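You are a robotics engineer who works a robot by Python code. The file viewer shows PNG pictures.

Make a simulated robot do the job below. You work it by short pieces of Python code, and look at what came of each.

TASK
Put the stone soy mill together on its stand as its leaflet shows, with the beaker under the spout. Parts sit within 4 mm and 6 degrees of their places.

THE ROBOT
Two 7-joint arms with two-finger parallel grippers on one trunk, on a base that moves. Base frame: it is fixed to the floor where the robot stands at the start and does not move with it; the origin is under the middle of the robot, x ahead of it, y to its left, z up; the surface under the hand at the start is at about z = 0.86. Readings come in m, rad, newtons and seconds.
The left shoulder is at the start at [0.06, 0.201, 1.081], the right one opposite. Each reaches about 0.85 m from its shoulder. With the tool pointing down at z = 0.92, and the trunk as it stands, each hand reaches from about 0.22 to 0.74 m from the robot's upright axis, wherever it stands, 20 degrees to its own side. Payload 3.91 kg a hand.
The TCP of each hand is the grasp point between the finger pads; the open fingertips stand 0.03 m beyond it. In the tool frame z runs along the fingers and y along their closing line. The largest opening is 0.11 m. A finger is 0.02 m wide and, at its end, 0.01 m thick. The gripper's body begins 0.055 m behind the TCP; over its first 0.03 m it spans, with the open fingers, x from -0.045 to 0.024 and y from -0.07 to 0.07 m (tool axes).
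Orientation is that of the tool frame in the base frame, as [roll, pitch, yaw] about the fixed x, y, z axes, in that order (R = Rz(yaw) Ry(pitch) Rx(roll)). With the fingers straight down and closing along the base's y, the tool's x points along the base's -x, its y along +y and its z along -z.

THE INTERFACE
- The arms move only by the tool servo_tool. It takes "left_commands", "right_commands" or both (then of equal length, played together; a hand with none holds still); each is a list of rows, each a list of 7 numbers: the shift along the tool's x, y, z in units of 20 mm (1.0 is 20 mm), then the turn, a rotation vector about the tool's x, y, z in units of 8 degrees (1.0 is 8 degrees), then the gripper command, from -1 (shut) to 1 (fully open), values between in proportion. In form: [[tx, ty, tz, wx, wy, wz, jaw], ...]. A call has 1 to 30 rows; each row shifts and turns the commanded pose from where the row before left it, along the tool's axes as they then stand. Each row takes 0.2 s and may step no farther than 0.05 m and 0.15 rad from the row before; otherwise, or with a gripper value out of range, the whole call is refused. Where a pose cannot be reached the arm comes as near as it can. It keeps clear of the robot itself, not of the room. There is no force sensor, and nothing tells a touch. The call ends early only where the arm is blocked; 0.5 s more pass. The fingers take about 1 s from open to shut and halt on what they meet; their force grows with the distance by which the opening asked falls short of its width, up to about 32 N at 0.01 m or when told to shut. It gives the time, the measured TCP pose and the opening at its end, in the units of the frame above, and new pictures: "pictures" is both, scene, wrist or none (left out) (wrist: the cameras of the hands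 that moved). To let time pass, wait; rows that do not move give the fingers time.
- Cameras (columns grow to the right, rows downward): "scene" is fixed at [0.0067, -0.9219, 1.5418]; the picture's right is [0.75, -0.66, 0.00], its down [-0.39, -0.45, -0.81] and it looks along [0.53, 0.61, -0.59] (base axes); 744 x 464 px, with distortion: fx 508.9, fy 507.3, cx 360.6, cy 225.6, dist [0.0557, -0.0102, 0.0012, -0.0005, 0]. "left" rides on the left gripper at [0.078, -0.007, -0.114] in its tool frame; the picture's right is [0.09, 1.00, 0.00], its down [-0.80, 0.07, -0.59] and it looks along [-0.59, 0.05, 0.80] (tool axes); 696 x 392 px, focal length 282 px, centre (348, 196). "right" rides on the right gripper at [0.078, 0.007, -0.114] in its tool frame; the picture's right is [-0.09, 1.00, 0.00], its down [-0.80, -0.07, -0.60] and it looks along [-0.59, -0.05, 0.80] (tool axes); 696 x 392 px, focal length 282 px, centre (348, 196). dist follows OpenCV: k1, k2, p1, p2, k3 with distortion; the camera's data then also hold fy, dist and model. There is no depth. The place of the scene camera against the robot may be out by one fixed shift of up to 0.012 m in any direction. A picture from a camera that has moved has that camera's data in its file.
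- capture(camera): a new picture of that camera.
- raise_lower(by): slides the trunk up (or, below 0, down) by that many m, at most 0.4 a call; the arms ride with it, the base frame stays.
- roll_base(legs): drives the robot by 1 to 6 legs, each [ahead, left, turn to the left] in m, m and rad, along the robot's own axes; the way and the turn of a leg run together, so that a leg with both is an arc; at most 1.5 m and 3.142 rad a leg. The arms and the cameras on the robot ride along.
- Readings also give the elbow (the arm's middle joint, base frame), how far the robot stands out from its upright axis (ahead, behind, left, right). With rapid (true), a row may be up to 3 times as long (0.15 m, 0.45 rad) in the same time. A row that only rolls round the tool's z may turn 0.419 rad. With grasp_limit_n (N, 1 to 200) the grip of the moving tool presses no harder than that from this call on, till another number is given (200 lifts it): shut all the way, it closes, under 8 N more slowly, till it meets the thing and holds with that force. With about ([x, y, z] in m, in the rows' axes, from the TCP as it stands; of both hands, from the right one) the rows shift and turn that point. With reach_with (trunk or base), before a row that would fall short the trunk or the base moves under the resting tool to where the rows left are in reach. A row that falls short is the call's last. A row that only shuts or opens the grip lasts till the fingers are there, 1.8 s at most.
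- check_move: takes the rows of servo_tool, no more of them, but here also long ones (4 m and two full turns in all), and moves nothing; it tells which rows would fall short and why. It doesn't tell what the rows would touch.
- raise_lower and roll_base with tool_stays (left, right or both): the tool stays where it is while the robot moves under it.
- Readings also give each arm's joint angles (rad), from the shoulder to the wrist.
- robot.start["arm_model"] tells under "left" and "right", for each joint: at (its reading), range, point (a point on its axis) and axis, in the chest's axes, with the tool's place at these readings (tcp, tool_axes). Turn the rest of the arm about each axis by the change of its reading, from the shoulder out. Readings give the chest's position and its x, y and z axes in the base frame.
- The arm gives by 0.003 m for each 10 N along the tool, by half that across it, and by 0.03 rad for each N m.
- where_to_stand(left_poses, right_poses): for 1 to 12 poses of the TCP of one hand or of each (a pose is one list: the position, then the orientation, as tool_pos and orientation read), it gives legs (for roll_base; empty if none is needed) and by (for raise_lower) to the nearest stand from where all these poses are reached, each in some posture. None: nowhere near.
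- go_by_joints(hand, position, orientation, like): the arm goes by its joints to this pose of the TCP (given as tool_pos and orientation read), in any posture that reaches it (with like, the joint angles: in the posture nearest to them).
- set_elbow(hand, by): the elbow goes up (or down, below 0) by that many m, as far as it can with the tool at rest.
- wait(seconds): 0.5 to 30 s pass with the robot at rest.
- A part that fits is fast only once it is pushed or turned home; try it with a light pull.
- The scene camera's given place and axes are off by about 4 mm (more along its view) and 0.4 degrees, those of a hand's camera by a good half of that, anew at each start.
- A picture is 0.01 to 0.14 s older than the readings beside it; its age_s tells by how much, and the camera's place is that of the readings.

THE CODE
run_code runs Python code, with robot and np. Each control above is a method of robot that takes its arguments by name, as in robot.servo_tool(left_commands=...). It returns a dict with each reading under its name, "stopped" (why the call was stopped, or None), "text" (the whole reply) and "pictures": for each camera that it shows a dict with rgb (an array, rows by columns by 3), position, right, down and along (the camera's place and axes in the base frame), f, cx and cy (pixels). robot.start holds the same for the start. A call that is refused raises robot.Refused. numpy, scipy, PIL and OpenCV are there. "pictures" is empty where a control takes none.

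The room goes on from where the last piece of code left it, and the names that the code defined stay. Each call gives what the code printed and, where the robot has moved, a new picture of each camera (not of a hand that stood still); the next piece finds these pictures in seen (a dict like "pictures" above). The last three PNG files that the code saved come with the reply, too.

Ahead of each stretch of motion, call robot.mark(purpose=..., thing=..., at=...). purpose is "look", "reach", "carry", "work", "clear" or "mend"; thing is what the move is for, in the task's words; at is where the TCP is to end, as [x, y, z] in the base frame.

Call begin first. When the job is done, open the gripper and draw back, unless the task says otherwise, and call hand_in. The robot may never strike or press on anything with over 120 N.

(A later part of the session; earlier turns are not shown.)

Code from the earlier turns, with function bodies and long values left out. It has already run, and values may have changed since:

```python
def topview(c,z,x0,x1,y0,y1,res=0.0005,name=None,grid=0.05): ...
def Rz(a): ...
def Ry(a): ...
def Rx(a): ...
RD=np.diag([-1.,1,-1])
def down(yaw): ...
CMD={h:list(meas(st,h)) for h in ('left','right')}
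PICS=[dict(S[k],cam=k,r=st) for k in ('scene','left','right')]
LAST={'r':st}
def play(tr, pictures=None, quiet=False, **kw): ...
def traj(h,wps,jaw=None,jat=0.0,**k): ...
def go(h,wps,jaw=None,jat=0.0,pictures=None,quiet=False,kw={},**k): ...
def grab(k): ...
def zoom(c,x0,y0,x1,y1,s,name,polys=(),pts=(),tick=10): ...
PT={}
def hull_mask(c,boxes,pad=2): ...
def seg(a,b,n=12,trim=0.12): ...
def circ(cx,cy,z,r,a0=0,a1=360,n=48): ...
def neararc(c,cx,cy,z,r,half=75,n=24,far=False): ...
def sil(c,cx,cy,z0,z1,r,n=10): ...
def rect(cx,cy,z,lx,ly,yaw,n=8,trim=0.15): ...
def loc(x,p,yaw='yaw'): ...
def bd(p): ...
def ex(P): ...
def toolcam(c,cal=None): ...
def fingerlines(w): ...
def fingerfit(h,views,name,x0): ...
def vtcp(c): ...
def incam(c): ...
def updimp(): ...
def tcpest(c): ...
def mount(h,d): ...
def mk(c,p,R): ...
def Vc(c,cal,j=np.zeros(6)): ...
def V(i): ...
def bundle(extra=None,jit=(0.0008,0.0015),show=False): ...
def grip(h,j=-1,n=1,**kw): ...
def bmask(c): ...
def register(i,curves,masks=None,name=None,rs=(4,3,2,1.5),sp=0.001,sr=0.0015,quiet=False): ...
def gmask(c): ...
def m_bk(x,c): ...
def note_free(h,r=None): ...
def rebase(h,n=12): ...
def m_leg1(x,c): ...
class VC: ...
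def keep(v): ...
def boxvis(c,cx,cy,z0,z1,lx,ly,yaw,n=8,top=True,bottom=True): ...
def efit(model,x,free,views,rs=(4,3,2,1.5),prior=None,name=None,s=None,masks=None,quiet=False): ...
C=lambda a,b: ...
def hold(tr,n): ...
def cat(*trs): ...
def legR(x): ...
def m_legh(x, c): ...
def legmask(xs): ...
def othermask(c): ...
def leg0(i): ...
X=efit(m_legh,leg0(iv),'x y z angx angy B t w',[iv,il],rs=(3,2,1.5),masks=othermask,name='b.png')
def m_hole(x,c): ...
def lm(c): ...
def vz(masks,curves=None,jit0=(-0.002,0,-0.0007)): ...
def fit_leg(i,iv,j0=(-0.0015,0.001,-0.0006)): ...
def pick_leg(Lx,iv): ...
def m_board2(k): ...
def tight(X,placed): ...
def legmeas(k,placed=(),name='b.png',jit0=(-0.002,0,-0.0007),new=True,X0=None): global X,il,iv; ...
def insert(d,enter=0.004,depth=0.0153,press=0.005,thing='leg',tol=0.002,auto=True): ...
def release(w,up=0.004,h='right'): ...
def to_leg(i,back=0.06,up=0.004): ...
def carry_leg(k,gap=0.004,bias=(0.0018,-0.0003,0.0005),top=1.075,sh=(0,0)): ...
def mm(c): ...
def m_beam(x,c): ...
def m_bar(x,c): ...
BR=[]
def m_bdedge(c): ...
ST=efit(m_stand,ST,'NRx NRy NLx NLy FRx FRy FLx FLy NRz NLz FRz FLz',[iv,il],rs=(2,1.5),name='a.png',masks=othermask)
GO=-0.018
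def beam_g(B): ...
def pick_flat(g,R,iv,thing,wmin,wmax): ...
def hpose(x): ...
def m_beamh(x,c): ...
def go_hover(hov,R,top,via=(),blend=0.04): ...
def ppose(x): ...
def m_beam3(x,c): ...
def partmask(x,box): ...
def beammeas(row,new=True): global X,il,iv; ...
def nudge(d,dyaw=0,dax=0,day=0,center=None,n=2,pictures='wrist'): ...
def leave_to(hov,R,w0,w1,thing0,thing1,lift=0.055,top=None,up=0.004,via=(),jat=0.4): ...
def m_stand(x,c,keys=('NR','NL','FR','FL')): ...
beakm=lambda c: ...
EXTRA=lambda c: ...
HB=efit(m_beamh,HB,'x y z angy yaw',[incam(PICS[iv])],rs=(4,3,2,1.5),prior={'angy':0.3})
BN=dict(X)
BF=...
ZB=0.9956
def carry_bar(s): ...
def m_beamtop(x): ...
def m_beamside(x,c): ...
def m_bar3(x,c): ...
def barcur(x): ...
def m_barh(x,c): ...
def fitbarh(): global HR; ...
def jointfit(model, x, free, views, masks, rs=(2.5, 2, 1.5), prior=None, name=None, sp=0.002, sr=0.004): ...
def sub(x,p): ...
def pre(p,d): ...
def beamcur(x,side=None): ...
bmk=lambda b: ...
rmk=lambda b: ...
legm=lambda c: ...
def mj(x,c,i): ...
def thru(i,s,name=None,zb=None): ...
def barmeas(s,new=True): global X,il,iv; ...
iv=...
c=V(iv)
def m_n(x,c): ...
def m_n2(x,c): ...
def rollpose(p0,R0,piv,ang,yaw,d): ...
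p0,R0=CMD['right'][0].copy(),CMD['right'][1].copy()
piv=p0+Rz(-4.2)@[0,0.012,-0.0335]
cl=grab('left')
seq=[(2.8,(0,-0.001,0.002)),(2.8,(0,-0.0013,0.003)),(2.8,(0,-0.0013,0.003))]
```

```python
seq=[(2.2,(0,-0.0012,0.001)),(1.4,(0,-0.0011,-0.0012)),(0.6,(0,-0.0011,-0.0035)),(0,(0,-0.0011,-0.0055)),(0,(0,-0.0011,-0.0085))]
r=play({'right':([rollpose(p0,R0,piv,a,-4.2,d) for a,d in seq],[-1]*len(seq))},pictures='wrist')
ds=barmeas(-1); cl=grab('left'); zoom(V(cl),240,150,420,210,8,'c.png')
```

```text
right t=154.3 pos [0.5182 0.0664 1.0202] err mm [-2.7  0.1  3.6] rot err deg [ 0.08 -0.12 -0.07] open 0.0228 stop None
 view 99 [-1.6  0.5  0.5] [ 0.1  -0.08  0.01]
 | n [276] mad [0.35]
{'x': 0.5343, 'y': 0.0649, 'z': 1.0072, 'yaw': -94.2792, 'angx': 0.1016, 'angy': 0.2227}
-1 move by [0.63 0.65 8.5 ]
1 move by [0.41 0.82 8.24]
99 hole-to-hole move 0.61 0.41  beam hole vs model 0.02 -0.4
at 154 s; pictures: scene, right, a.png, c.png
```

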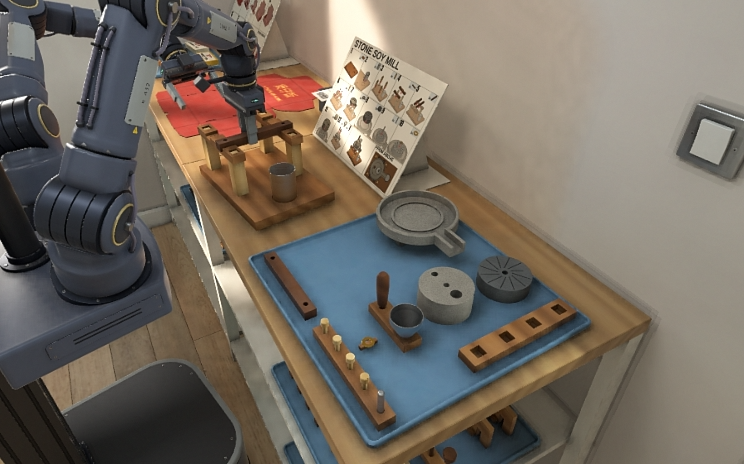

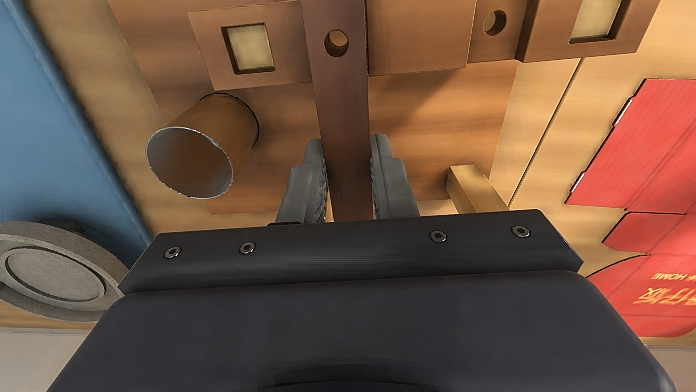

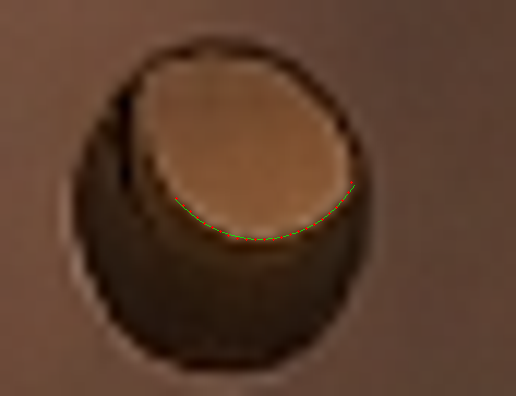

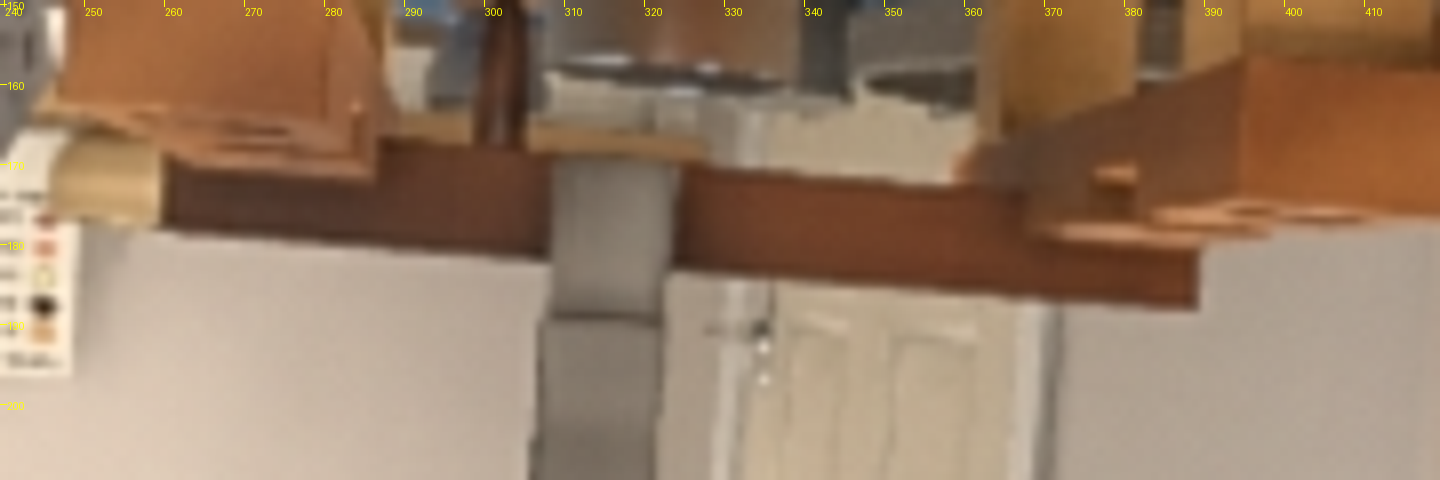

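```python
p0,R0=CMD['right'][0].copy(),CMD['right'][1].copy()
r=play({'right':([(p0+[0,0,0.002],R0),(p0+[0.0005,0.0003,0.0036],R0)],[-1]*2)},pictures='wrist')
ds=barmeas(-1)
```

```text
right t=155.1 pos [0.52   0.0663 1.0201] err mm [-1.4 -0.3 -0.1] rot err deg [ 0.01 -0.12 -0.07] open 0.0228 stop None
 view 101 [-1.7 -0.3  0.3] [-0.04 -0.13 -0.06]
 | n [266] mad [0.32]
{'x': 0.5358, 'y': 0.065, 'z': 1.0069, 'yaw': -94.3004, 'angx': 0.2087, 'angy': 0.0448}
-1 move by [-0.88  0.56  9.  ]
1 move by [-1.09  0.79  8.46]
101 hole-to-hole move -0.77 0.43  beam hole vs model 0.12 -0.2
at 155 s; pictures: scene, a.png
```

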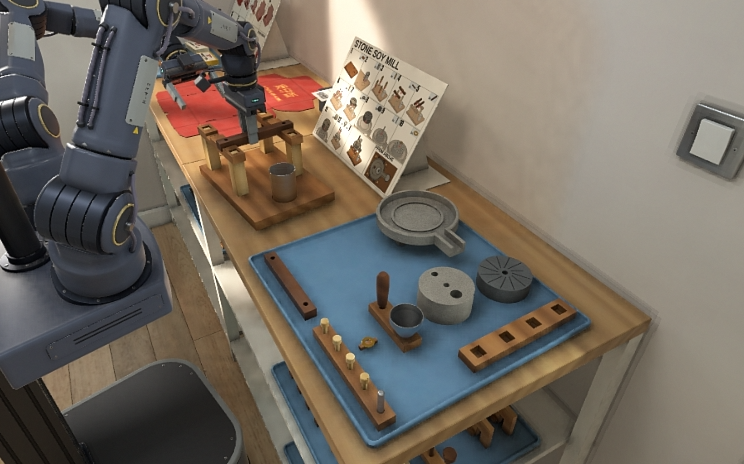

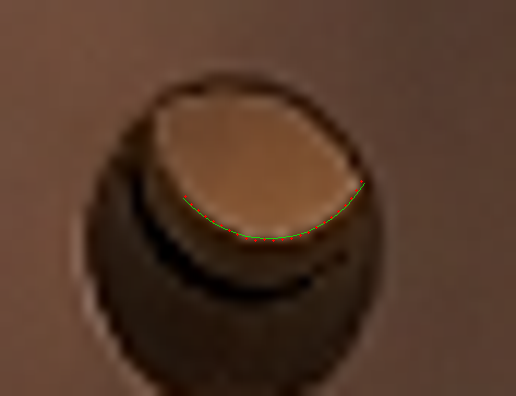

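```python
p0,R0=CMD['right'][0].copy(),CMD['right'][1].copy()
r=play({'right':([(p0+[-0.0004,0.0003,0.0],R0)],[-1])},pictures='wrist')
ds=barmeas(-1)
```

```text
right t=155.7 pos [0.519  0.0683 1.0206] err mm [-2.   1.4  0.4] rot err deg [ 0.01 -0.12 -0.07] open 0.0228 stop None
 view 102 [-1.2 -0.8  0.5] [ 0.12 -0.06  0.01]
 | n [268] mad [0.32]
{'x': 0.5356, 'y': 0.0657, 'z': 1.0075, 'yaw': -94.2769, 'angx': 0.1331, 'angy': 0.1884}
-1 move by [-0.74 -0.14  8.25]
1 move by [-0.96  0.03  7.9 ]
102 hole-to-hole move -0.74 -0.43  beam hole vs model 0.03 -0.39
at 156 s; pictures: scene, a.png
```

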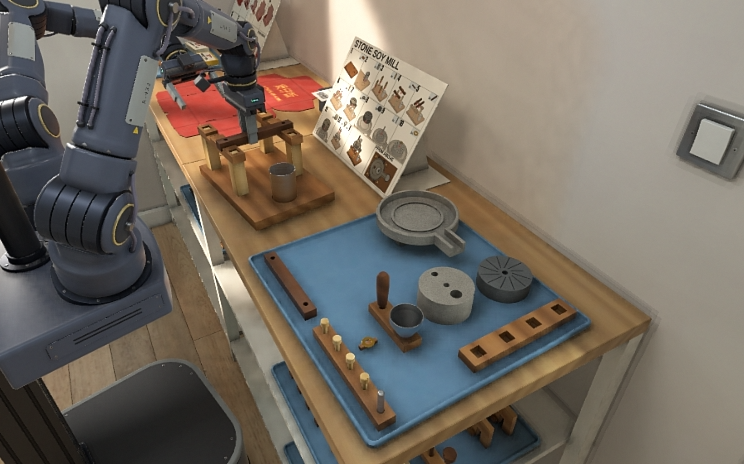

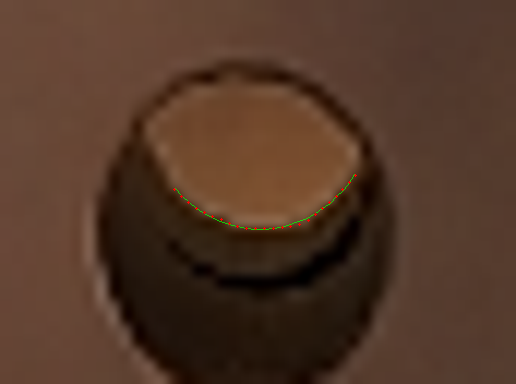

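```python
p0,R0=CMD['right'][0].copy(),CMD['right'][1].copy()
r=play({'right':([(p0+[-0.0003,0.0,-0.0002],R0)],[-1])},pictures='wrist')
ds=barmeas(-1)
```

```text
right t=156.2 pos [0.5198 0.0681 1.0221] err mm [-0.9  1.2  2.1] rot err deg [ 0.01 -0.12 -0.07] open 0.0228 stop None
 view 103 [-1.5 -0.9 -1.1] [-0.05 -0.15 -0.  ]
 | n [273] mad [0.32]
{'x': 0.5348, 'y': 0.0662, 'z': 1.0071, 'yaw': -94.287, 'angx': 0.2305, 'angy': 0.0539}
-1 move by [ 0.07 -0.54  8.77]
1 move by [-0.15 -0.35  8.17]
103 hole-to-hole move 0.15 -0.66  beam hole vs model 0.11 -0.18
at 156 s; pictures: scene, a.png
```

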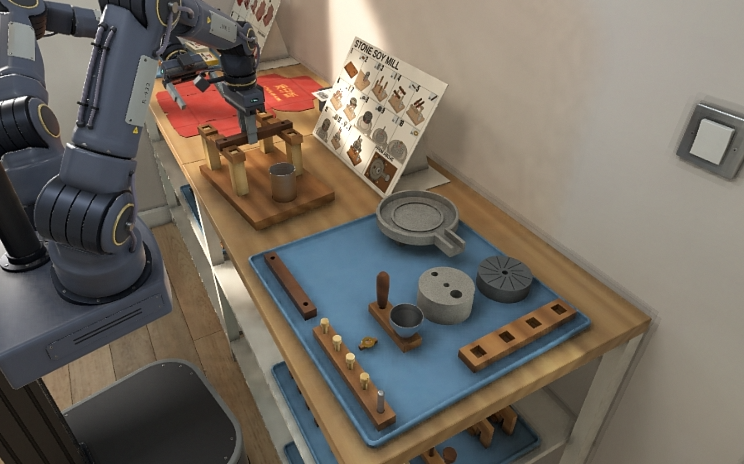

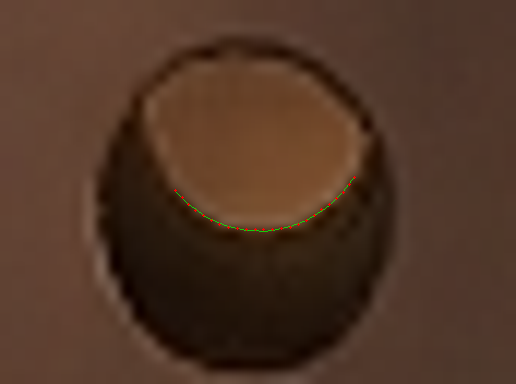

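```python
BARS=[dict(X)]
Rb=down(BR[0]['yaw']+90); hov=beam_g(BR[0])+[0,0,0.045]
iv=leave_to(hov,Rb,0.040,0.037,'cross bar','cross bar',up=0.0,lift=0.05,via=[([0.44,-0.14,1.07],down(40))])
def m_bar(x,c): return [loc(x,p)+[0,0,x['z']] for p in barcur(dict(x,pr=0.0049,W=0.024))]
B=efit(m_bar,BR[0],'x y z yaw',[iv],rs=(5,3,2,1.5),name='a.png',prior={'z':0.0007})
cl=grab('left'); zoom(V(cl),240,150,420,210,8,'c.png')
```

```text
open 0.0398
right t=161.0 pos [ 0.3651 -0.313   0.9398] err mm [-1.3  0.4 -1.5] rot err deg [0.03 0.15 0.11] open 0.037 stop None
x=0.3694(0.04) y=-0.2944(0.07) z=0.8830(0.31) yaw=-9.9731(0.03) | n [157] mad [0.14]
at 161 s; pictures: scene, right, a.png, c.png
```

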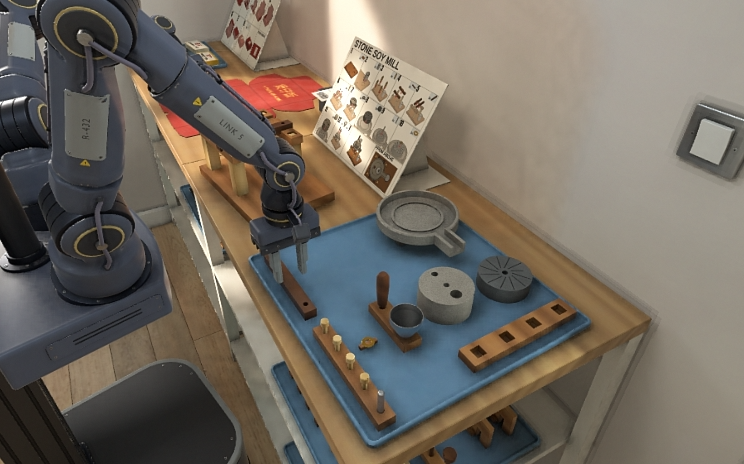

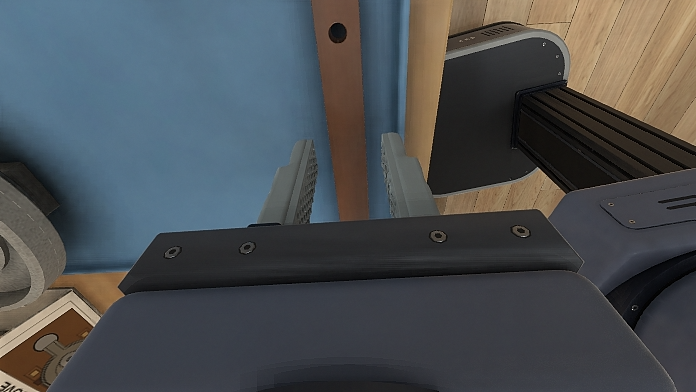

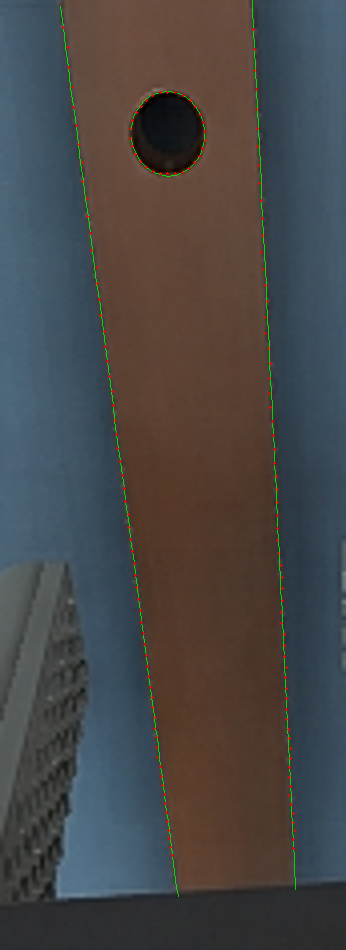

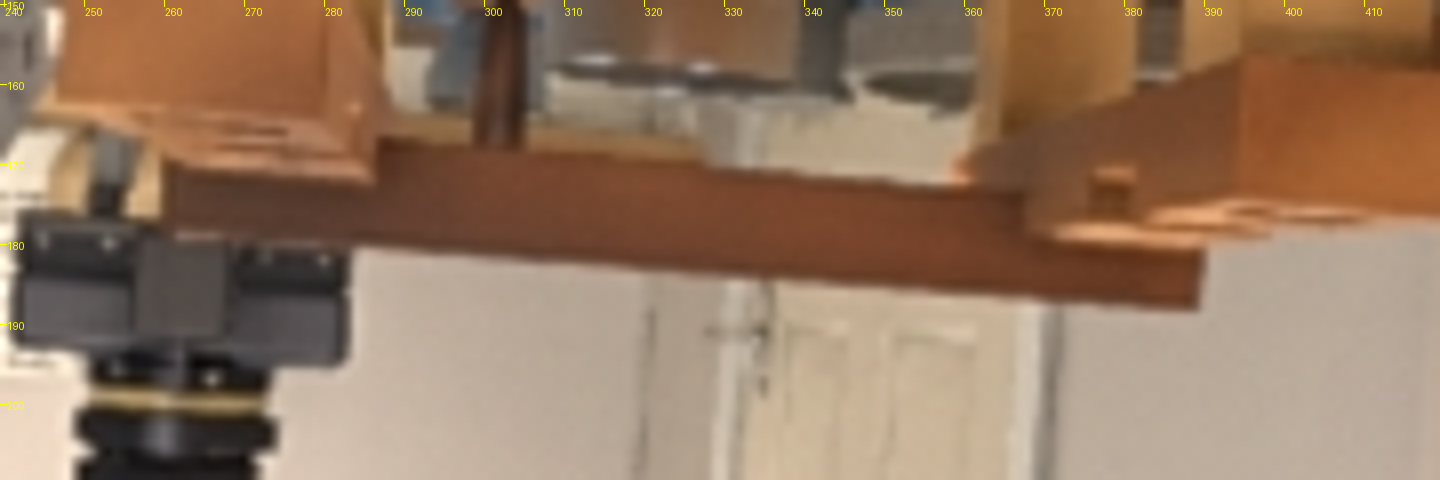

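```python
pick_flat(beam_g(B),Rb,iv,'cross bar',0.02,0.026)
s=1; n0=loc(BN,[0,s*0.035,0]); f0=loc(BF,[0,s*0.035,0]); yw=np.degrees(np.arctan2(*(f0-n0)[1::-1])); print('yaw',yw,np.linalg.norm(f0-n0))
ROLL=4; Dr=Rz(yw)@Rx(ROLL); Rh_=Dr@RD
hov=(n0+f0)/2+[0.002,0.0005,ZB+0.0035]+Dr@[GO,0,0.033]
robot.mark(purpose='carry',thing='cross bar',at=hov.tolist())
p0,R0=CMD['right'][0].copy(),CMD['right'][1].copy()
iv=go_hover(hov,Rh_,1.07,via=[(p0+[0,0,0.08],R0),(np.array([0.44,-0.15,1.07]),down(40))],blend=[0.04,0.08,0.035])
fitbarh(); ds=barmeas(1,new=False)
```

```text
off [ 0.0013 -0.0003  0.0002]
right t=163.8 pos [ 0.3666 -0.3128  0.8953] err mm [-1.  -0.3  0.1] rot err deg [0.02 0.09 0.11] open 0.0231 stop None
yaw -4.223068516262068 0.15061219329151257
right t=168.8 pos [0.523  0.1351 1.0316] err mm [-1.2  0.1 -0.4] rot err deg [ 0.05  0.05 -0.17] open 0.0231 stop None
x=-0.0198(0.07) y=-0.0000(0.05) z=0.0137(0.25) yaw=0.0054(0.05) pr=0.0049(0.04) | n [113] mad [0.18]
 view 106 [-1.7  0.3  0.1] [ 0.02 -0.05  0.04]
 | n [213] mad [0.27]
{'x': 0.5402, 'y': 0.1345, 'z': 1.0186, 'yaw': -94.2483, 'angx': -0.0399, 'angy': 4.1888}
-1 move by [-0.31 -0.47 -3.11]
1 move by [ 0.3  -0.45 -3.  ]
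106 hole-to-hole move -0.29 1.12  beam hole vs model -0.03 0.14
at 169 s; pictures: scene, right, d.png, a.png
```

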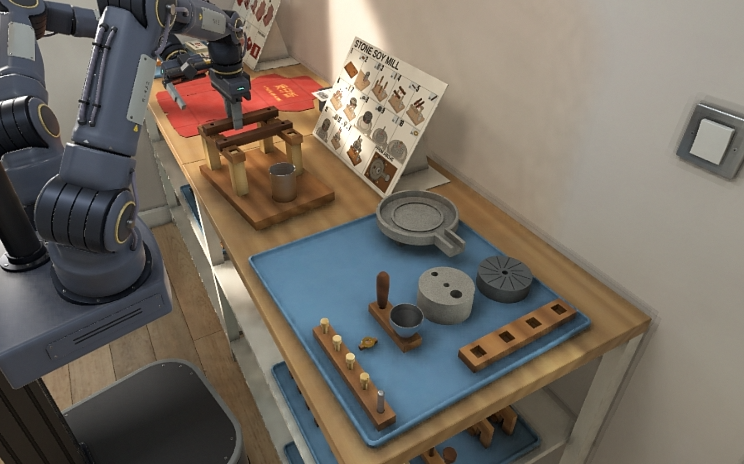

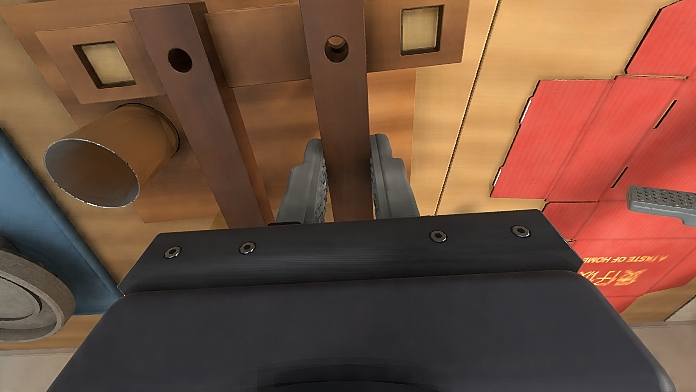

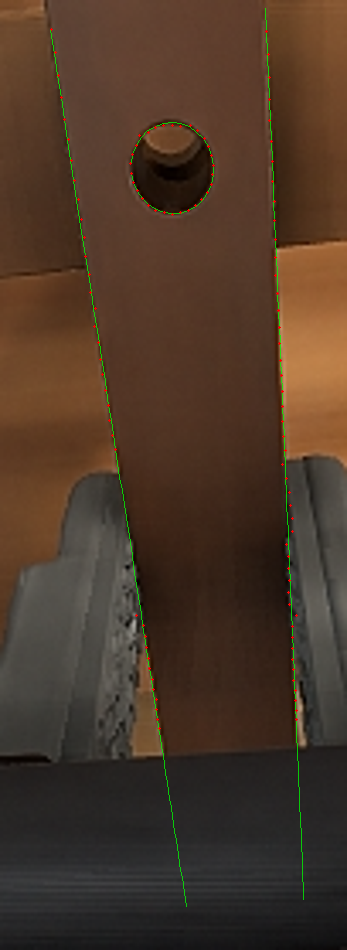

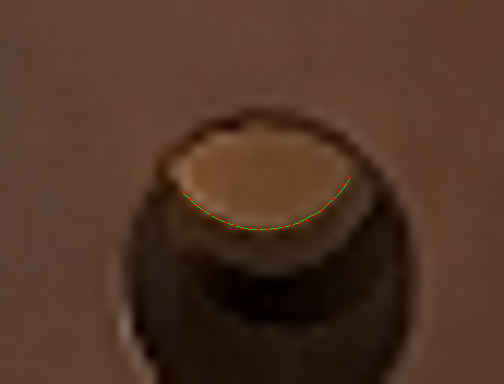

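```python
p0,R0=CMD['right'][0].copy(),CMD['right'][1].copy(); piv=p0-Dr@[GO,0,0.0335]
seq=[(0,(0,0,-0.0018)),(0,(0,-0.0001,-0.0034)),(0,(0,-0.0007,-0.0037)),(-0.5,(0,-0.0007,-0.005)),(-1.2,(0,-0.0007,-0.007))]
r=play({'right':([rollpose(p0,R0,piv,a,yw,d) for a,d in seq],[-1]*len(seq))},pictures='wrist')
ds=barmeas(1)
```

```text
right t=170.1 pos [0.5236 0.1362 1.0251] err mm [-0.6  1.2  0. ] rot err deg [-0.08 -0.11 -0.05] open 0.0231 stop None
 view 107 [-2.   0.7  0.3] [ 0.06 -0.01 -0.04]
 | n [212] mad [0.27]
{'x': 0.5408, 'y': 0.1344, 'z': 1.0119, 'yaw': -94.368, 'angx': 0.0961, 'angy': 2.7904}
-1 move by [-0.87 -0.02  3.76]
1 move by [-0.23  0.31  3.51]
107 hole-to-hole move -0.83 1.15  beam hole vs model -0.0 0.18
at 170 s; pictures: scene, right, a.png
```

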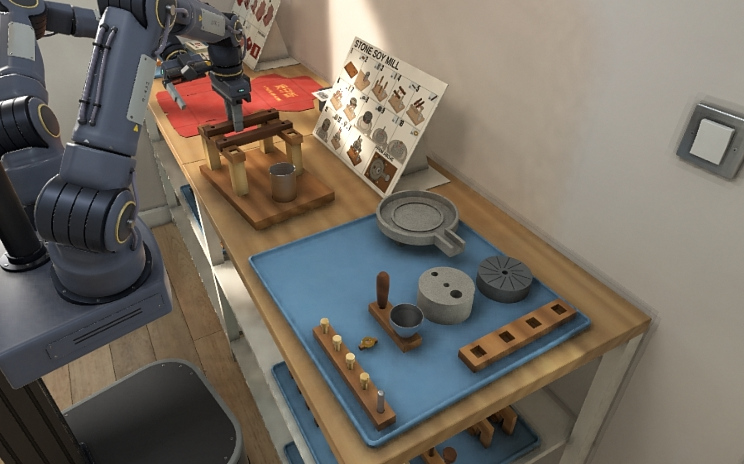

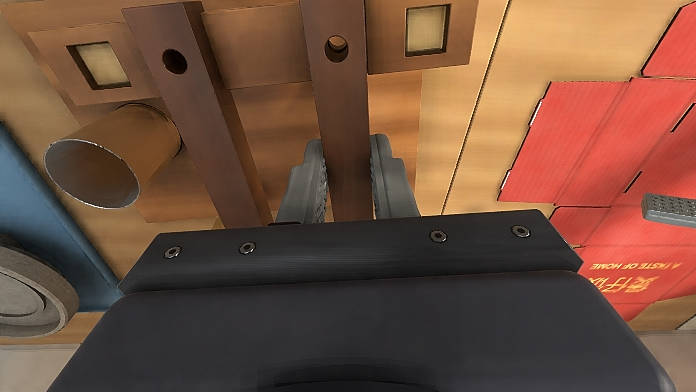

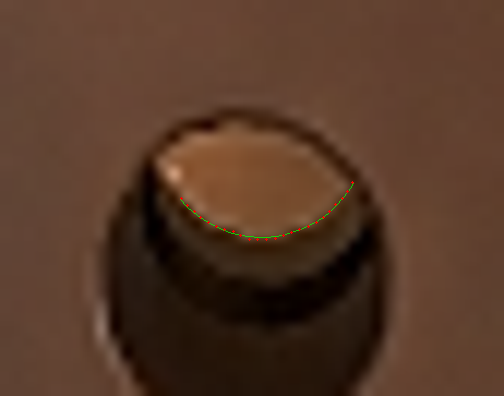

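```python
robot.mark(purpose='work',thing='cross bar',at=(p0+[0,0.002,-0.011]).tolist())
seq=[(-2.2,(-0.0004,-0.0006,-0.0085)),(-3.3,(-0.0004,-0.0006,-0.010)),(-4,(-0.0004,-0.0006,-0.0115)),(-4,(-0.0004,-0.0006,-0.0145))]
r=play({'right':([rollpose(p0,R0,piv,a,yw,d) for a,d in seq],[-1]*len(seq))},pictures='wrist')
ds=barmeas(1)
def m_peg(x,c):
    return [circ(x['x'],x['y'],x['z'],x['rh'],n=30)]+sil(c,x['x'],x['y'],x['z']-x['hh'],x['z'],x['rh'],5)+sil(c,x['x'],x['y'],0.8805,x['z']-x['hh']-0.006,x['rs'],8)
p=PT['peg2']; efit(m_peg,dict(x=p[0],y=p[1],z=p[2],rh=0.007,hh=0.008,rs=0.0042),'x y z rh rs',[0,2,6],rs=(1.5,1),name='b.png')
```

```text
right t=171.2 pos [0.5232 0.1377 1.0195] err mm [-0.7  0.9  1.9] rot err deg [ 0.09 -0.01 -0.05] open 0.0231 stop None
 view 108 [-2.2 -0.9  1. ] [ 0.14 -0.19 -0.03]
 | n [200] mad [0.22]
{'x': 0.5403, 'y': 0.135, 'z': 1.0069, 'yaw': -94.3203, 'angx': 0.156, 'angy': 0.3092}
-1 move by [-0.37  0.33  8.87]
1 move by [0.26 0.54 8.46]
108 hole-to-hole move -0.44 0.49  beam hole vs model -0.02 0.0
x=0.3361(0.07) y=-0.4856(0.07) z=0.9085(0.19) rh=0.0067(0.05) rs=0.0042(0.10) | n [56, 55, 51] mad [0.1, 0.15, 0.19]
at 171 s; pictures: scene, right, a.png, b.png
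```

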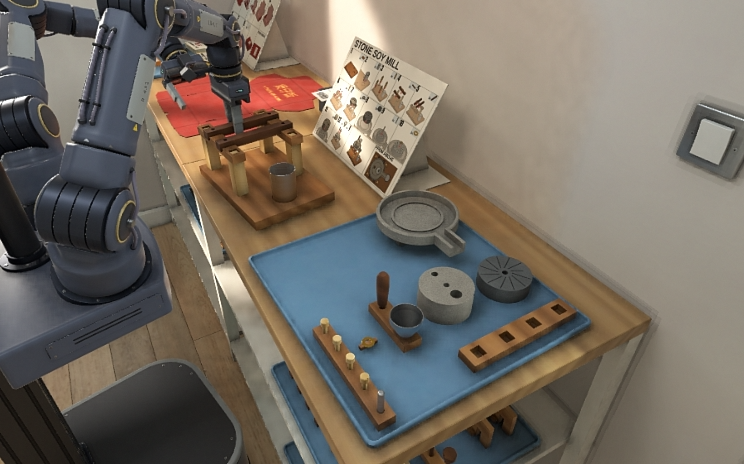

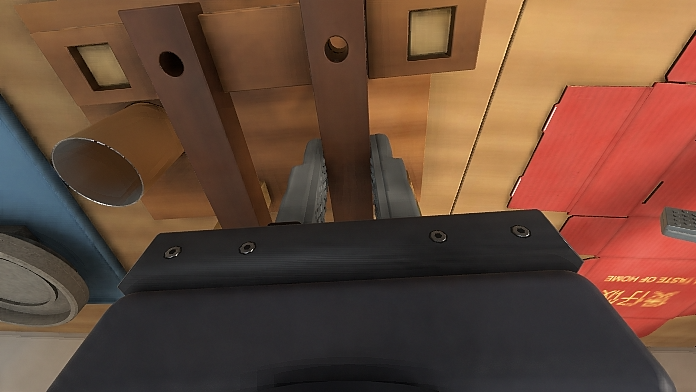

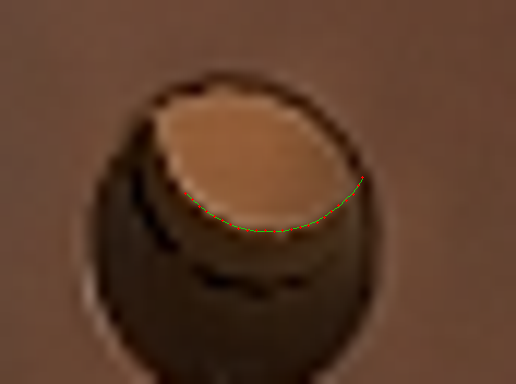

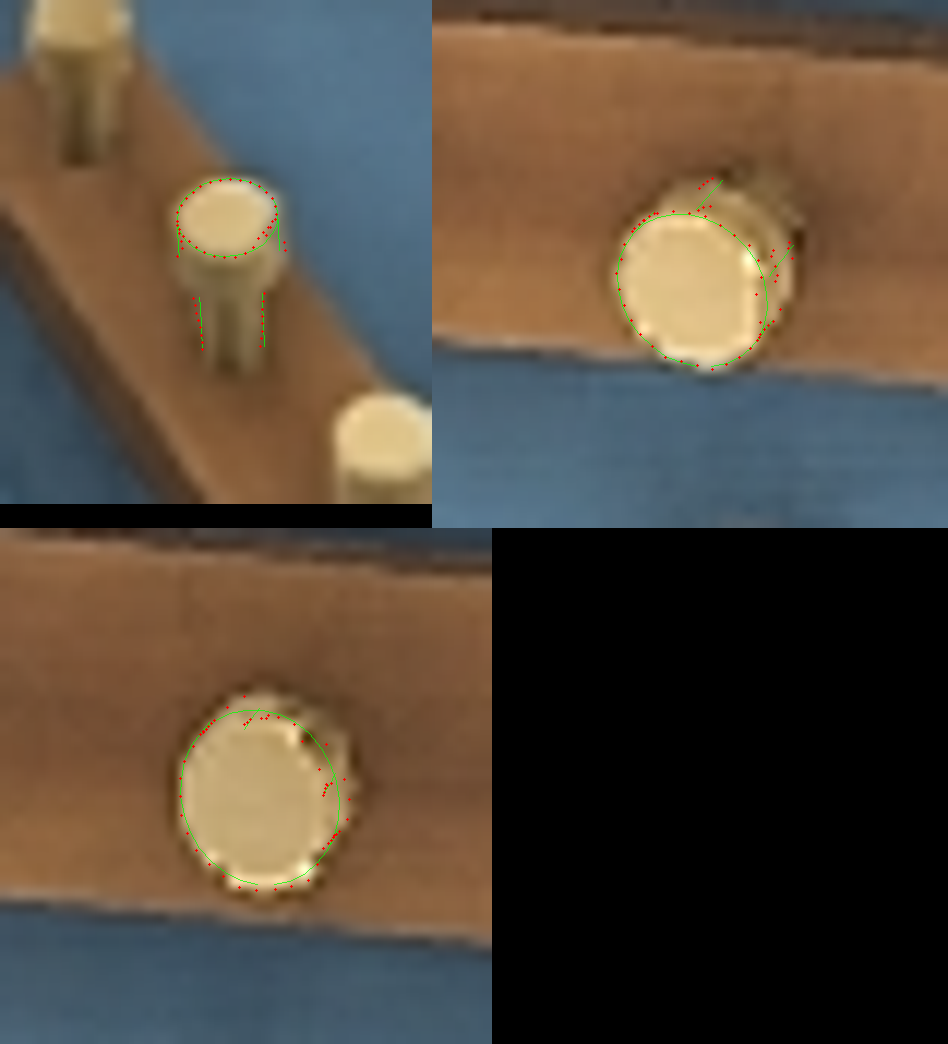

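```python
BARS=[BARS[0],dict(X)]
for b in BARS: b.update(z=1.0074,angx=0,angy=0)
RP=down(-4.3)
PEG=[PT['peg%d'%i].copy() for i in (1,2,3,4)]
def peg_g(p): return np.array([p[0],p[1],p[2]-0.009+0.03])
def to_peg(k,thing0,w0,up,lift=0.05):
    hov=peg_g(PEG[k])+[0,0,0.03]
    i=leave_to(hov,RP,w0,0.031,thing0,'peg',up=up,lift=lift,via=[([0.43,-0.17,1.07],RP)],top=hov[2]+0.05)
    return i
def m_pegtop(x,c):
    return [circ(x['x'],x['y'],x['z'],0.0066,-100,100,24),neararc(c,x['x'],x['y'],x['z']-x['hh'],x['rh'],60,14)]+sil(c,x['x'],x['y'],x['z']-x['hh'],x['z']-0.001,x['rh'],6)+sil(c,x['x'],x['y'],0.881,x['z']-x['hh']-0.010,x['rs'],8)
iv=to_peg(0,'cross bar',0.040,0.001)
p=PEG[0]; G=efit(m_pegtop,dict(x=p[0],y=p[1],z=p[2],rh=0.0075,hh=0.010,rs=0.0042),'x y z rh hh rs',[iv],rs=(4,3,2,1.5),name='a.png',prior={'z':0.0005}); print(p)
```

```text
open 0.04
right t=176.6 pos [ 0.3433 -0.4428  0.9592] err mm [-0.3  0.5 -0.5] rot err deg [ 0.21 -0.02  0.03] open 0.0311 stop None
x=0.3439(0.27) y=-0.4426(0.06) z=0.9089(0.50) rh=0.0071(0.07) hh=0.0097(0.39) rs=0.0042(0.11) | n [66] mad [0.16]
[ 0.3436 -0.4433  0.9087]
at 177 s; pictures: scene, right, a.png
```

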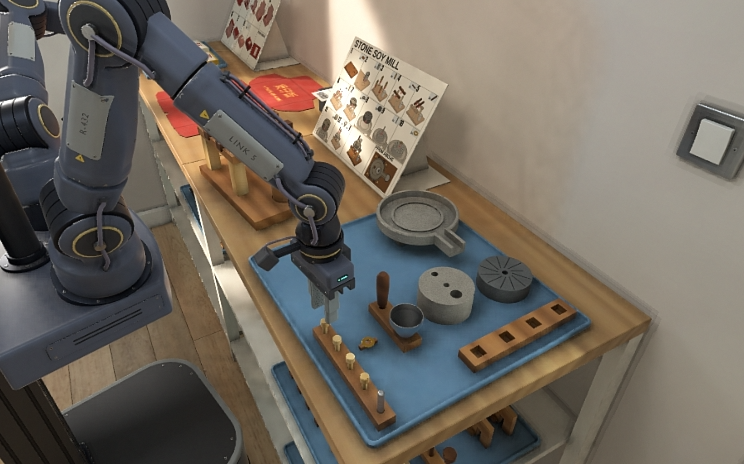

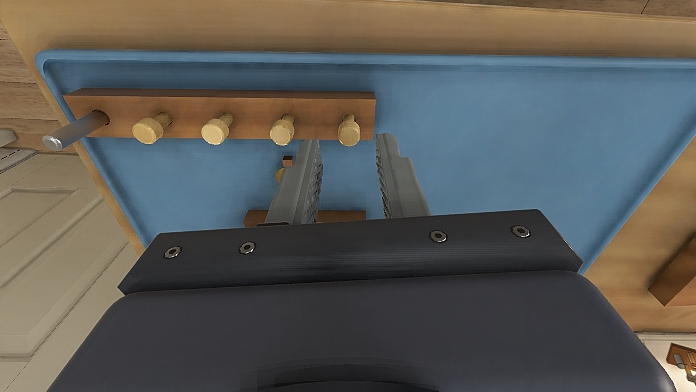

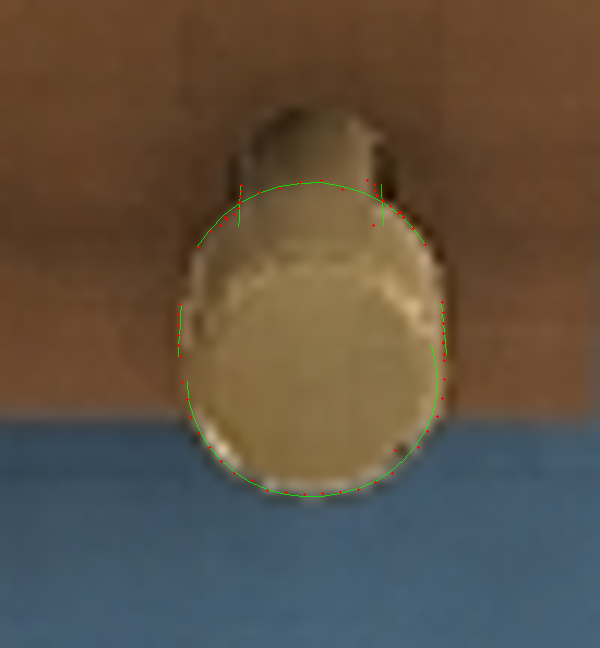

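```python
def barhole(b,e): o,R=ppose(b); return o+R@[0,e*0.075,0]
def carry_peg(tgt,L=0.0655,gap=0.004,bias=(0.0015,0,0),thing='peg'):
    p0,R0=CMD['right'][0].copy(),CMD['right'][1].copy(); hov=tgt+[0,0,L+gap]+bias; top=hov[2]+0.025
    robot.mark(purpose='carry',thing=thing,at=hov.tolist())
    up=p0+[0,0,0.022]
    t1=traj('right',[(up,R0)],v=0.012,ease=False)
    t2=traj('right',[(p0+[0,0,0.09],R0),(np.array([0.42,-0.2,top]),RP),(np.r_[hov[:2],top],RP),(hov+[0,0,0.006],RP)],start=(up,R0),blend=[0.05,0.1,0.03])
    t3=([(hov+[0,0,0.002],RP),(hov,RP)],[-1,-1])
    r=play({'right':cat(t1,t2,t3)},pictures='wrist'); note_free('right'); return len(PICS)-1
pick_flat(peg_g([G['x'],G['y'],G['z']]),RP,iv,'peg',0.009,0.016)
iv=carry_peg(barhole(BARS[0],1)); grab('left'); il=len(PICS)-1
PICS[iv]['jit']=np.array([-0.0015,0,0.0005,0,0,0]); PICS[il]['jit']=PICS[91]['jit'].copy()
def m_bartop(b):
    o,R=ppose(b); return [o+p@R.T for p in rect(0,0,0,0.024,0.1895,0,40,0.03)[0::2]+rect(0,0,0,0.024,0.1895,0,8,0.15)[1::2]+[circ(0,e*0.075,0,0.0049,n=30) for e in (1,-1)]]
zoom(V(iv),290,60,420,200,7,'a.png',polys=m_bartop(BARS[0]))
zoom(V(il),340,160,420,230,11,'b.png',polys=m_bartop(BARS[0]))
```

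```text
off [ 0.0003 -0.0001 -0.0001]
right t=179.4 pos [ 0.3434 -0.4423  0.9289] err mm [-0.9  0.4 -0.9] rot err deg [ 0.21 -0.02  0.03] open 0.0126 stop None
right t=184.8 pos [0.6102 0.0594 1.0744] err mm [-0.9 -1.1 -2.5] rot err deg [0.21 0.1  0.03] open 0.0127 stop None
at 185 s; pictures: scene, right, a.png, b.png
```

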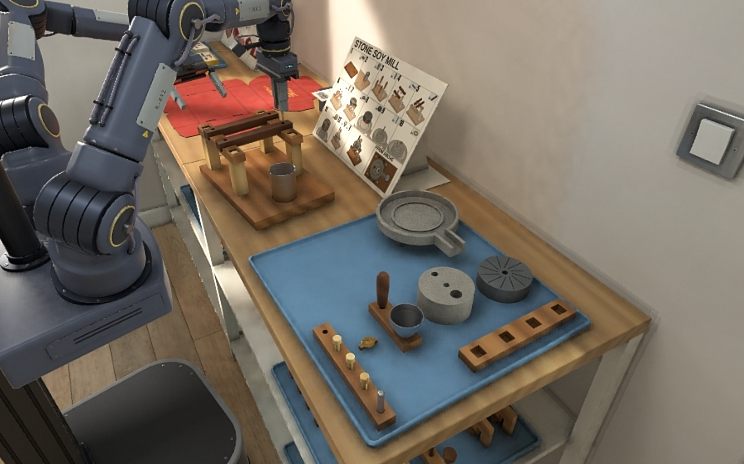

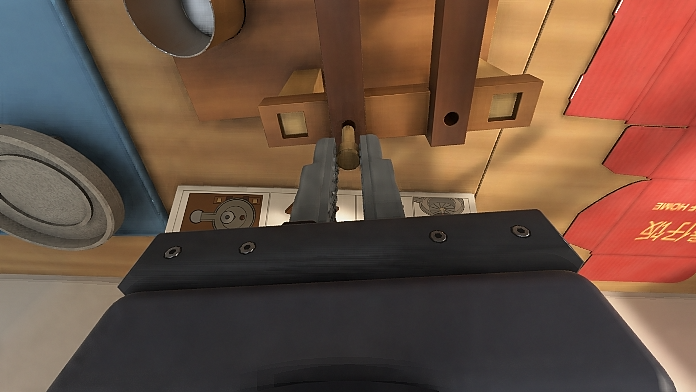

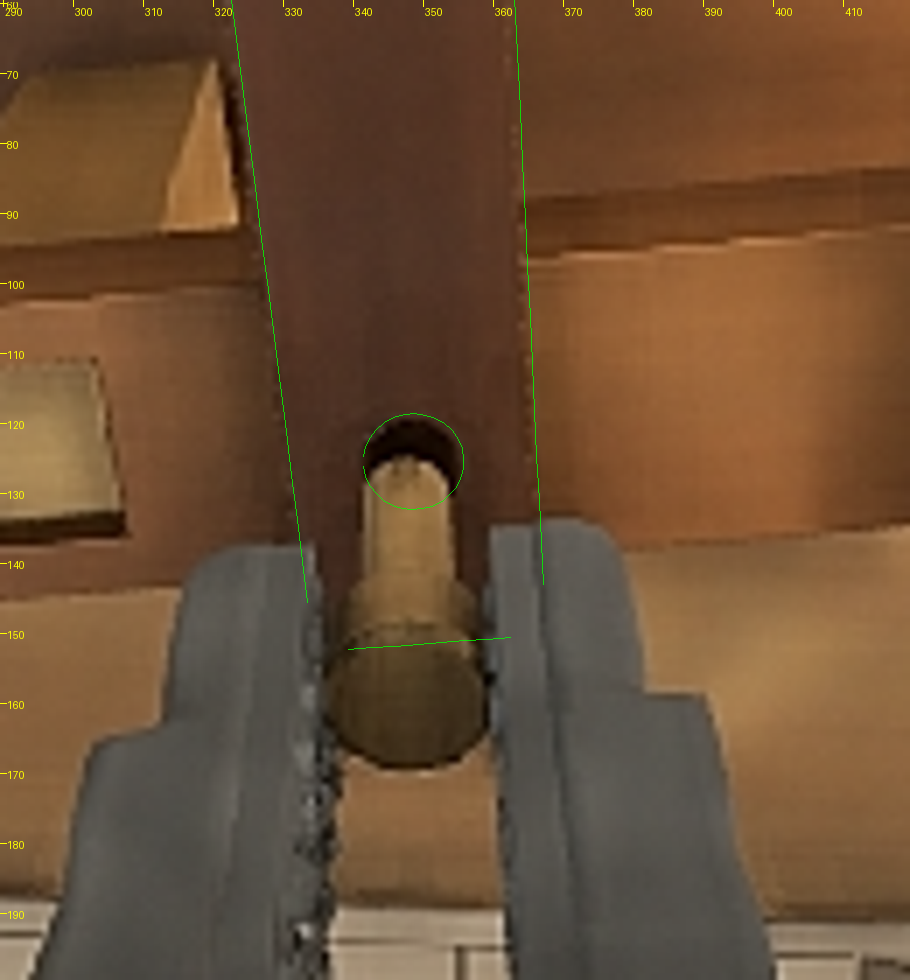

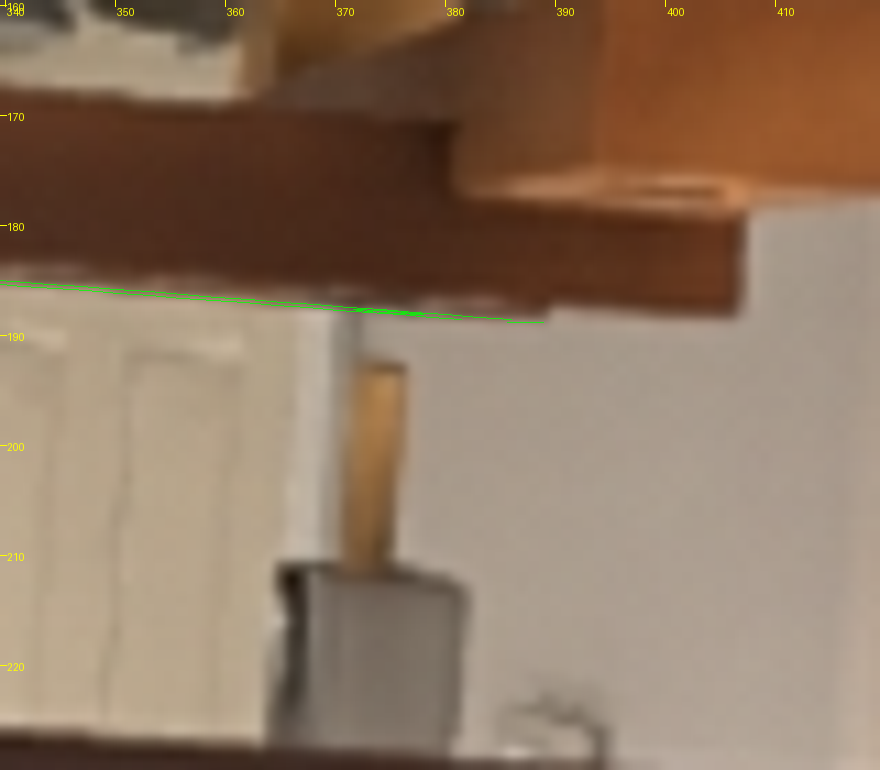

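```python
def rodcur(c,x,secs):
    o=np.array([x['x'],x['y'],x['z']]); R=Rx(x['angx'])@Ry(x['angy']); cc=dict(position=R.T@(c['position']-o)); cur=[]
    for z0,z1,r,n in secs['sil']: cur+=sil(cc,0,0,z0,z1,r,n)
    for z,r,half in secs.get('near',()): cur.append(neararc(cc,0,0,z,r,half,14))
    for z,r,half in secs.get('far',()): cur.append(neararc(cc,0,0,z,r,half,14,far=True))
    return [o+p@R.T for p in cur]
def m_peg3(x,c):
    L=x['L']
    if c['cam']=='right': return rodcur(c,x,dict(sil=[(0,L-0.009,x['rs'],14)],near=[(0.0003,x['rs']-0.0003,65),(L+0.01,0.0066,60)],far=[(L+0.01,0.0066,60)]))
    return rodcur(c,x,dict(sil=[(0,L-0.002,x['rs'],16)],near=[(0,x['rs'],35)]))
def m_barside(b,c):
    o,R=ppose(b); cc=dict(position=R.T@(c['position']-o)); return [o+p@R.T for p in boxvis(cc,0,0,-0.012,0,0.024,0.1895,0,n=14,top='vis',bottom=False)]
PEGS=[]
def pegmask(c,pts): return hull_mask(c,[np.r_[circ(p[0],p[1],p[2]-0.0005,0.0075,n=12),circ(p[0],p[1],p[2]+0.011,0.0075,n=12)] for p in pts],2) if len(pts) else np.zeros(c['rgb'].shape[:2],np.uint8)
PG=dict(L=0.030,rs=0.004)
def pegmeas(b,e,new=True,free='x y z angx angy'):
    global iv,il,X,HO
    if new: iv=len(PICS)-1; assert PICS[iv]['cam']=='right'; grab('left'); il=len(PICS)-1
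    PICS[iv]['jit']=np.array([-0.0015,0,0.0005,0,0,0]); PICS[il]['jit']=PICS[91]['jit'].copy()
    def X0():
        p,R=vtcp(V(iv)); q=p+R@[0,0,0.030+PG['L']]; return dict(x=q[0],y=q[1],z=q[2],angx=0,angy=0,**PG)
    def pm(c,pad=3):
        q=X0(); return hull_mask(c,[np.r_[circ(q['x'],q['y'],q['z'],0.0042,n=12),circ(q['x'],q['y'],q['z']+0.04,0.005,n=12)]],pad)|pegmask(c,PEGS)
    bm_=BF if e>0 else BN
    register(iv,lambda c:m_bartop(BARS[0])+m_bartop(BARS[1])+m_beamtop(bm_),pm,sp=0.002,sr=0.002,rs=(5,3,2,1.5))
    register(il,lambda c:m_bdedge(c)+m_stand(ST,c)+m_beamside(BN,c)+m_beamside(BF,c)+m_barside(BARS[1],c),othermask,sp=0.002,sr=0.003,rs=(2,1.5))
    X=efit(m_peg3,X0(),free,[iv,il],rs=(3,2,1.5),name='b.png',prior={'angx':0.7,'angy':1.0})
    t=barhole(b,e)
    def pm2(c): return hull_mask(c,[np.r_[circ(X['x'],X['y'],X['z'],0.004,n=12),circ(X['x'],X['y'],X['z']+0.04,0.004,n=12)]],1)
    HO=efit(lambda x,c:[circ(x['x'],x['y'],t[2],0.0048,n=60)],dict(x=t[0],y=t[1]),'x y',[iv],rs=(2,1.5),masks=pm2,prior={'x':0.0005,'y':0.0005},name='a.png')
    d=np.array([HO['x']-X['x'],HO['y']-X['y'],t[2]-X['z']]); p=vtcp(V(iv))[0]
    print('hole vs model',((np.array([HO['x'],HO['y']])-t[:2])*1e3).round(2),'inhand',((np.array([X['x'],X['y'],X['z']])-p)*1e3).round(1),'TO HOLE',(d*1e3).round(2))
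    return d
d=pegmeas(BARS[0],1,new=False,free='x y z angx angy L rs')
```

```text
reg 110 right [-2.7 -0.2  0.2] [ 0.44 -0.23 -0.47] sd [0.16 0.11 0.14] n 334 mad 0.33
reg 111 left [ 1.2  2.3 -2.4] [-0.12 -0.26 -0.16] sd [0.16 0.16 0.14] n 562 mad 0.28
x=0.6087(0.11) y=0.0601(0.07) z=1.0142(0.14) angx=-0.4254(0.35) angy=-0.2216(0.46) L=0.0294(0.49) rs=0.0040(0.04) | n [57, 46] mad [0.09, 0.17]
x=0.6091(0.07) y=0.0605(0.06) | n [34] mad [0.13]
hole vs model [-0.5  -0.02] inhand [  1.    0.3 -61. ] TO HOLE [ 0.35  0.46 -6.84]
at 185 s; pictures: b.png, a.png
```

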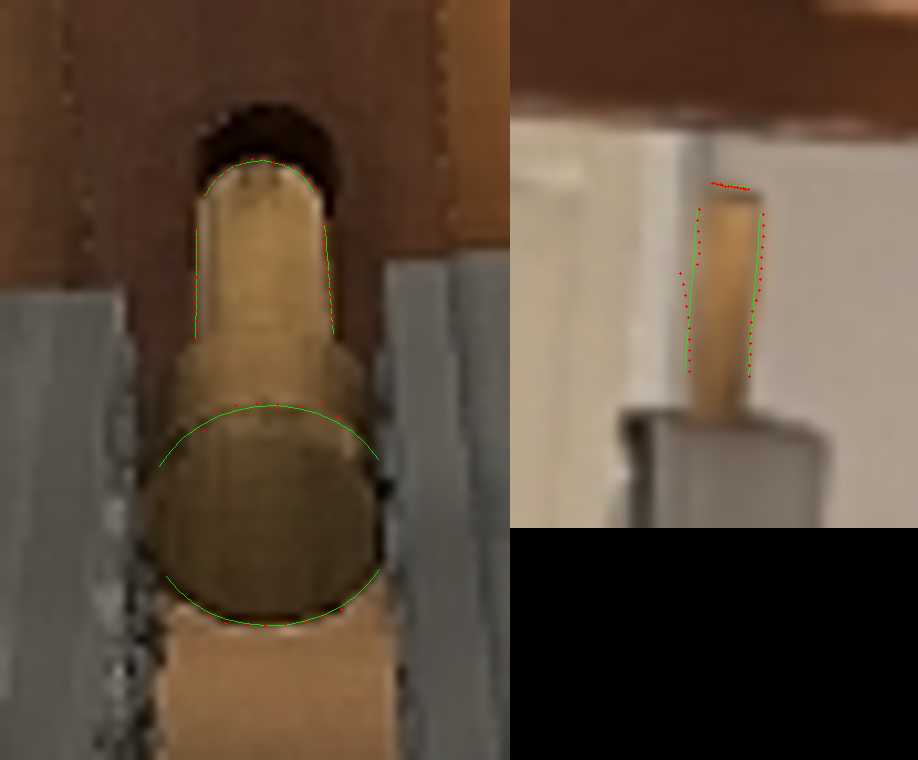

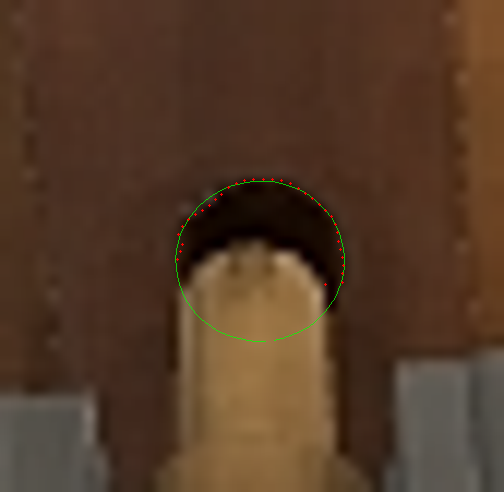

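```python
import inspect
def peg_in(d,k=0.7,L=0.030,press=0.003,thing='peg'):
    p0,R=CMD['right'][0].copy(),CMD['right'][1].copy(); dd=np.array([d[0],d[1],0])*k; gap=-d[2]; z0=LAST['r']['right_tool_pos'][2]
    robot.mark(purpose='carry',thing=thing,at=(p0+dd-[0,0,gap+L]).tolist())
    zs=[0.001,max(gap-0.001,0.002),gap+0.0015,gap+0.004]
    r=play({'right':([(p0+dd-[0,0,z],R) for z in zs],[-1]*4)},pictures='wrist')
    lag=r['right_tool_pos'][2]-(z0-gap-0.004); print('lag',round(lag*1e3,1))
    if lag>0.0018: return False
    r=go('right',[(p0+dd-[0,0,gap+0.024],R)],v=0.007,pictures='wrist')
    lag=r['right_tool_pos'][2]-(z0-gap-0.024); print('lag',round(lag*1e3,1))
    if lag>0.0018: return False
    robot.mark(purpose='work',thing=thing,at=(p0+dd-[0,0,gap+L]).tolist())
    r=go('right',[(p0+dd-[0,0,gap+L+press],R)],v=0.005,pictures='wrist'); print('went down',round((z0-r['right_tool_pos'][2]-gap)*1e3,1),'expected',L*1e3)
    return True
print(peg_in(d))
```

```text
right t=186.1 pos [0.61   0.0612 1.0654] err mm [-1.3  0.3 -0.7] rot err deg [0.21 0.1  0.03] open 0.0127 stop None
lag 1.8
False
at 186 s; pictures: scene, right
```

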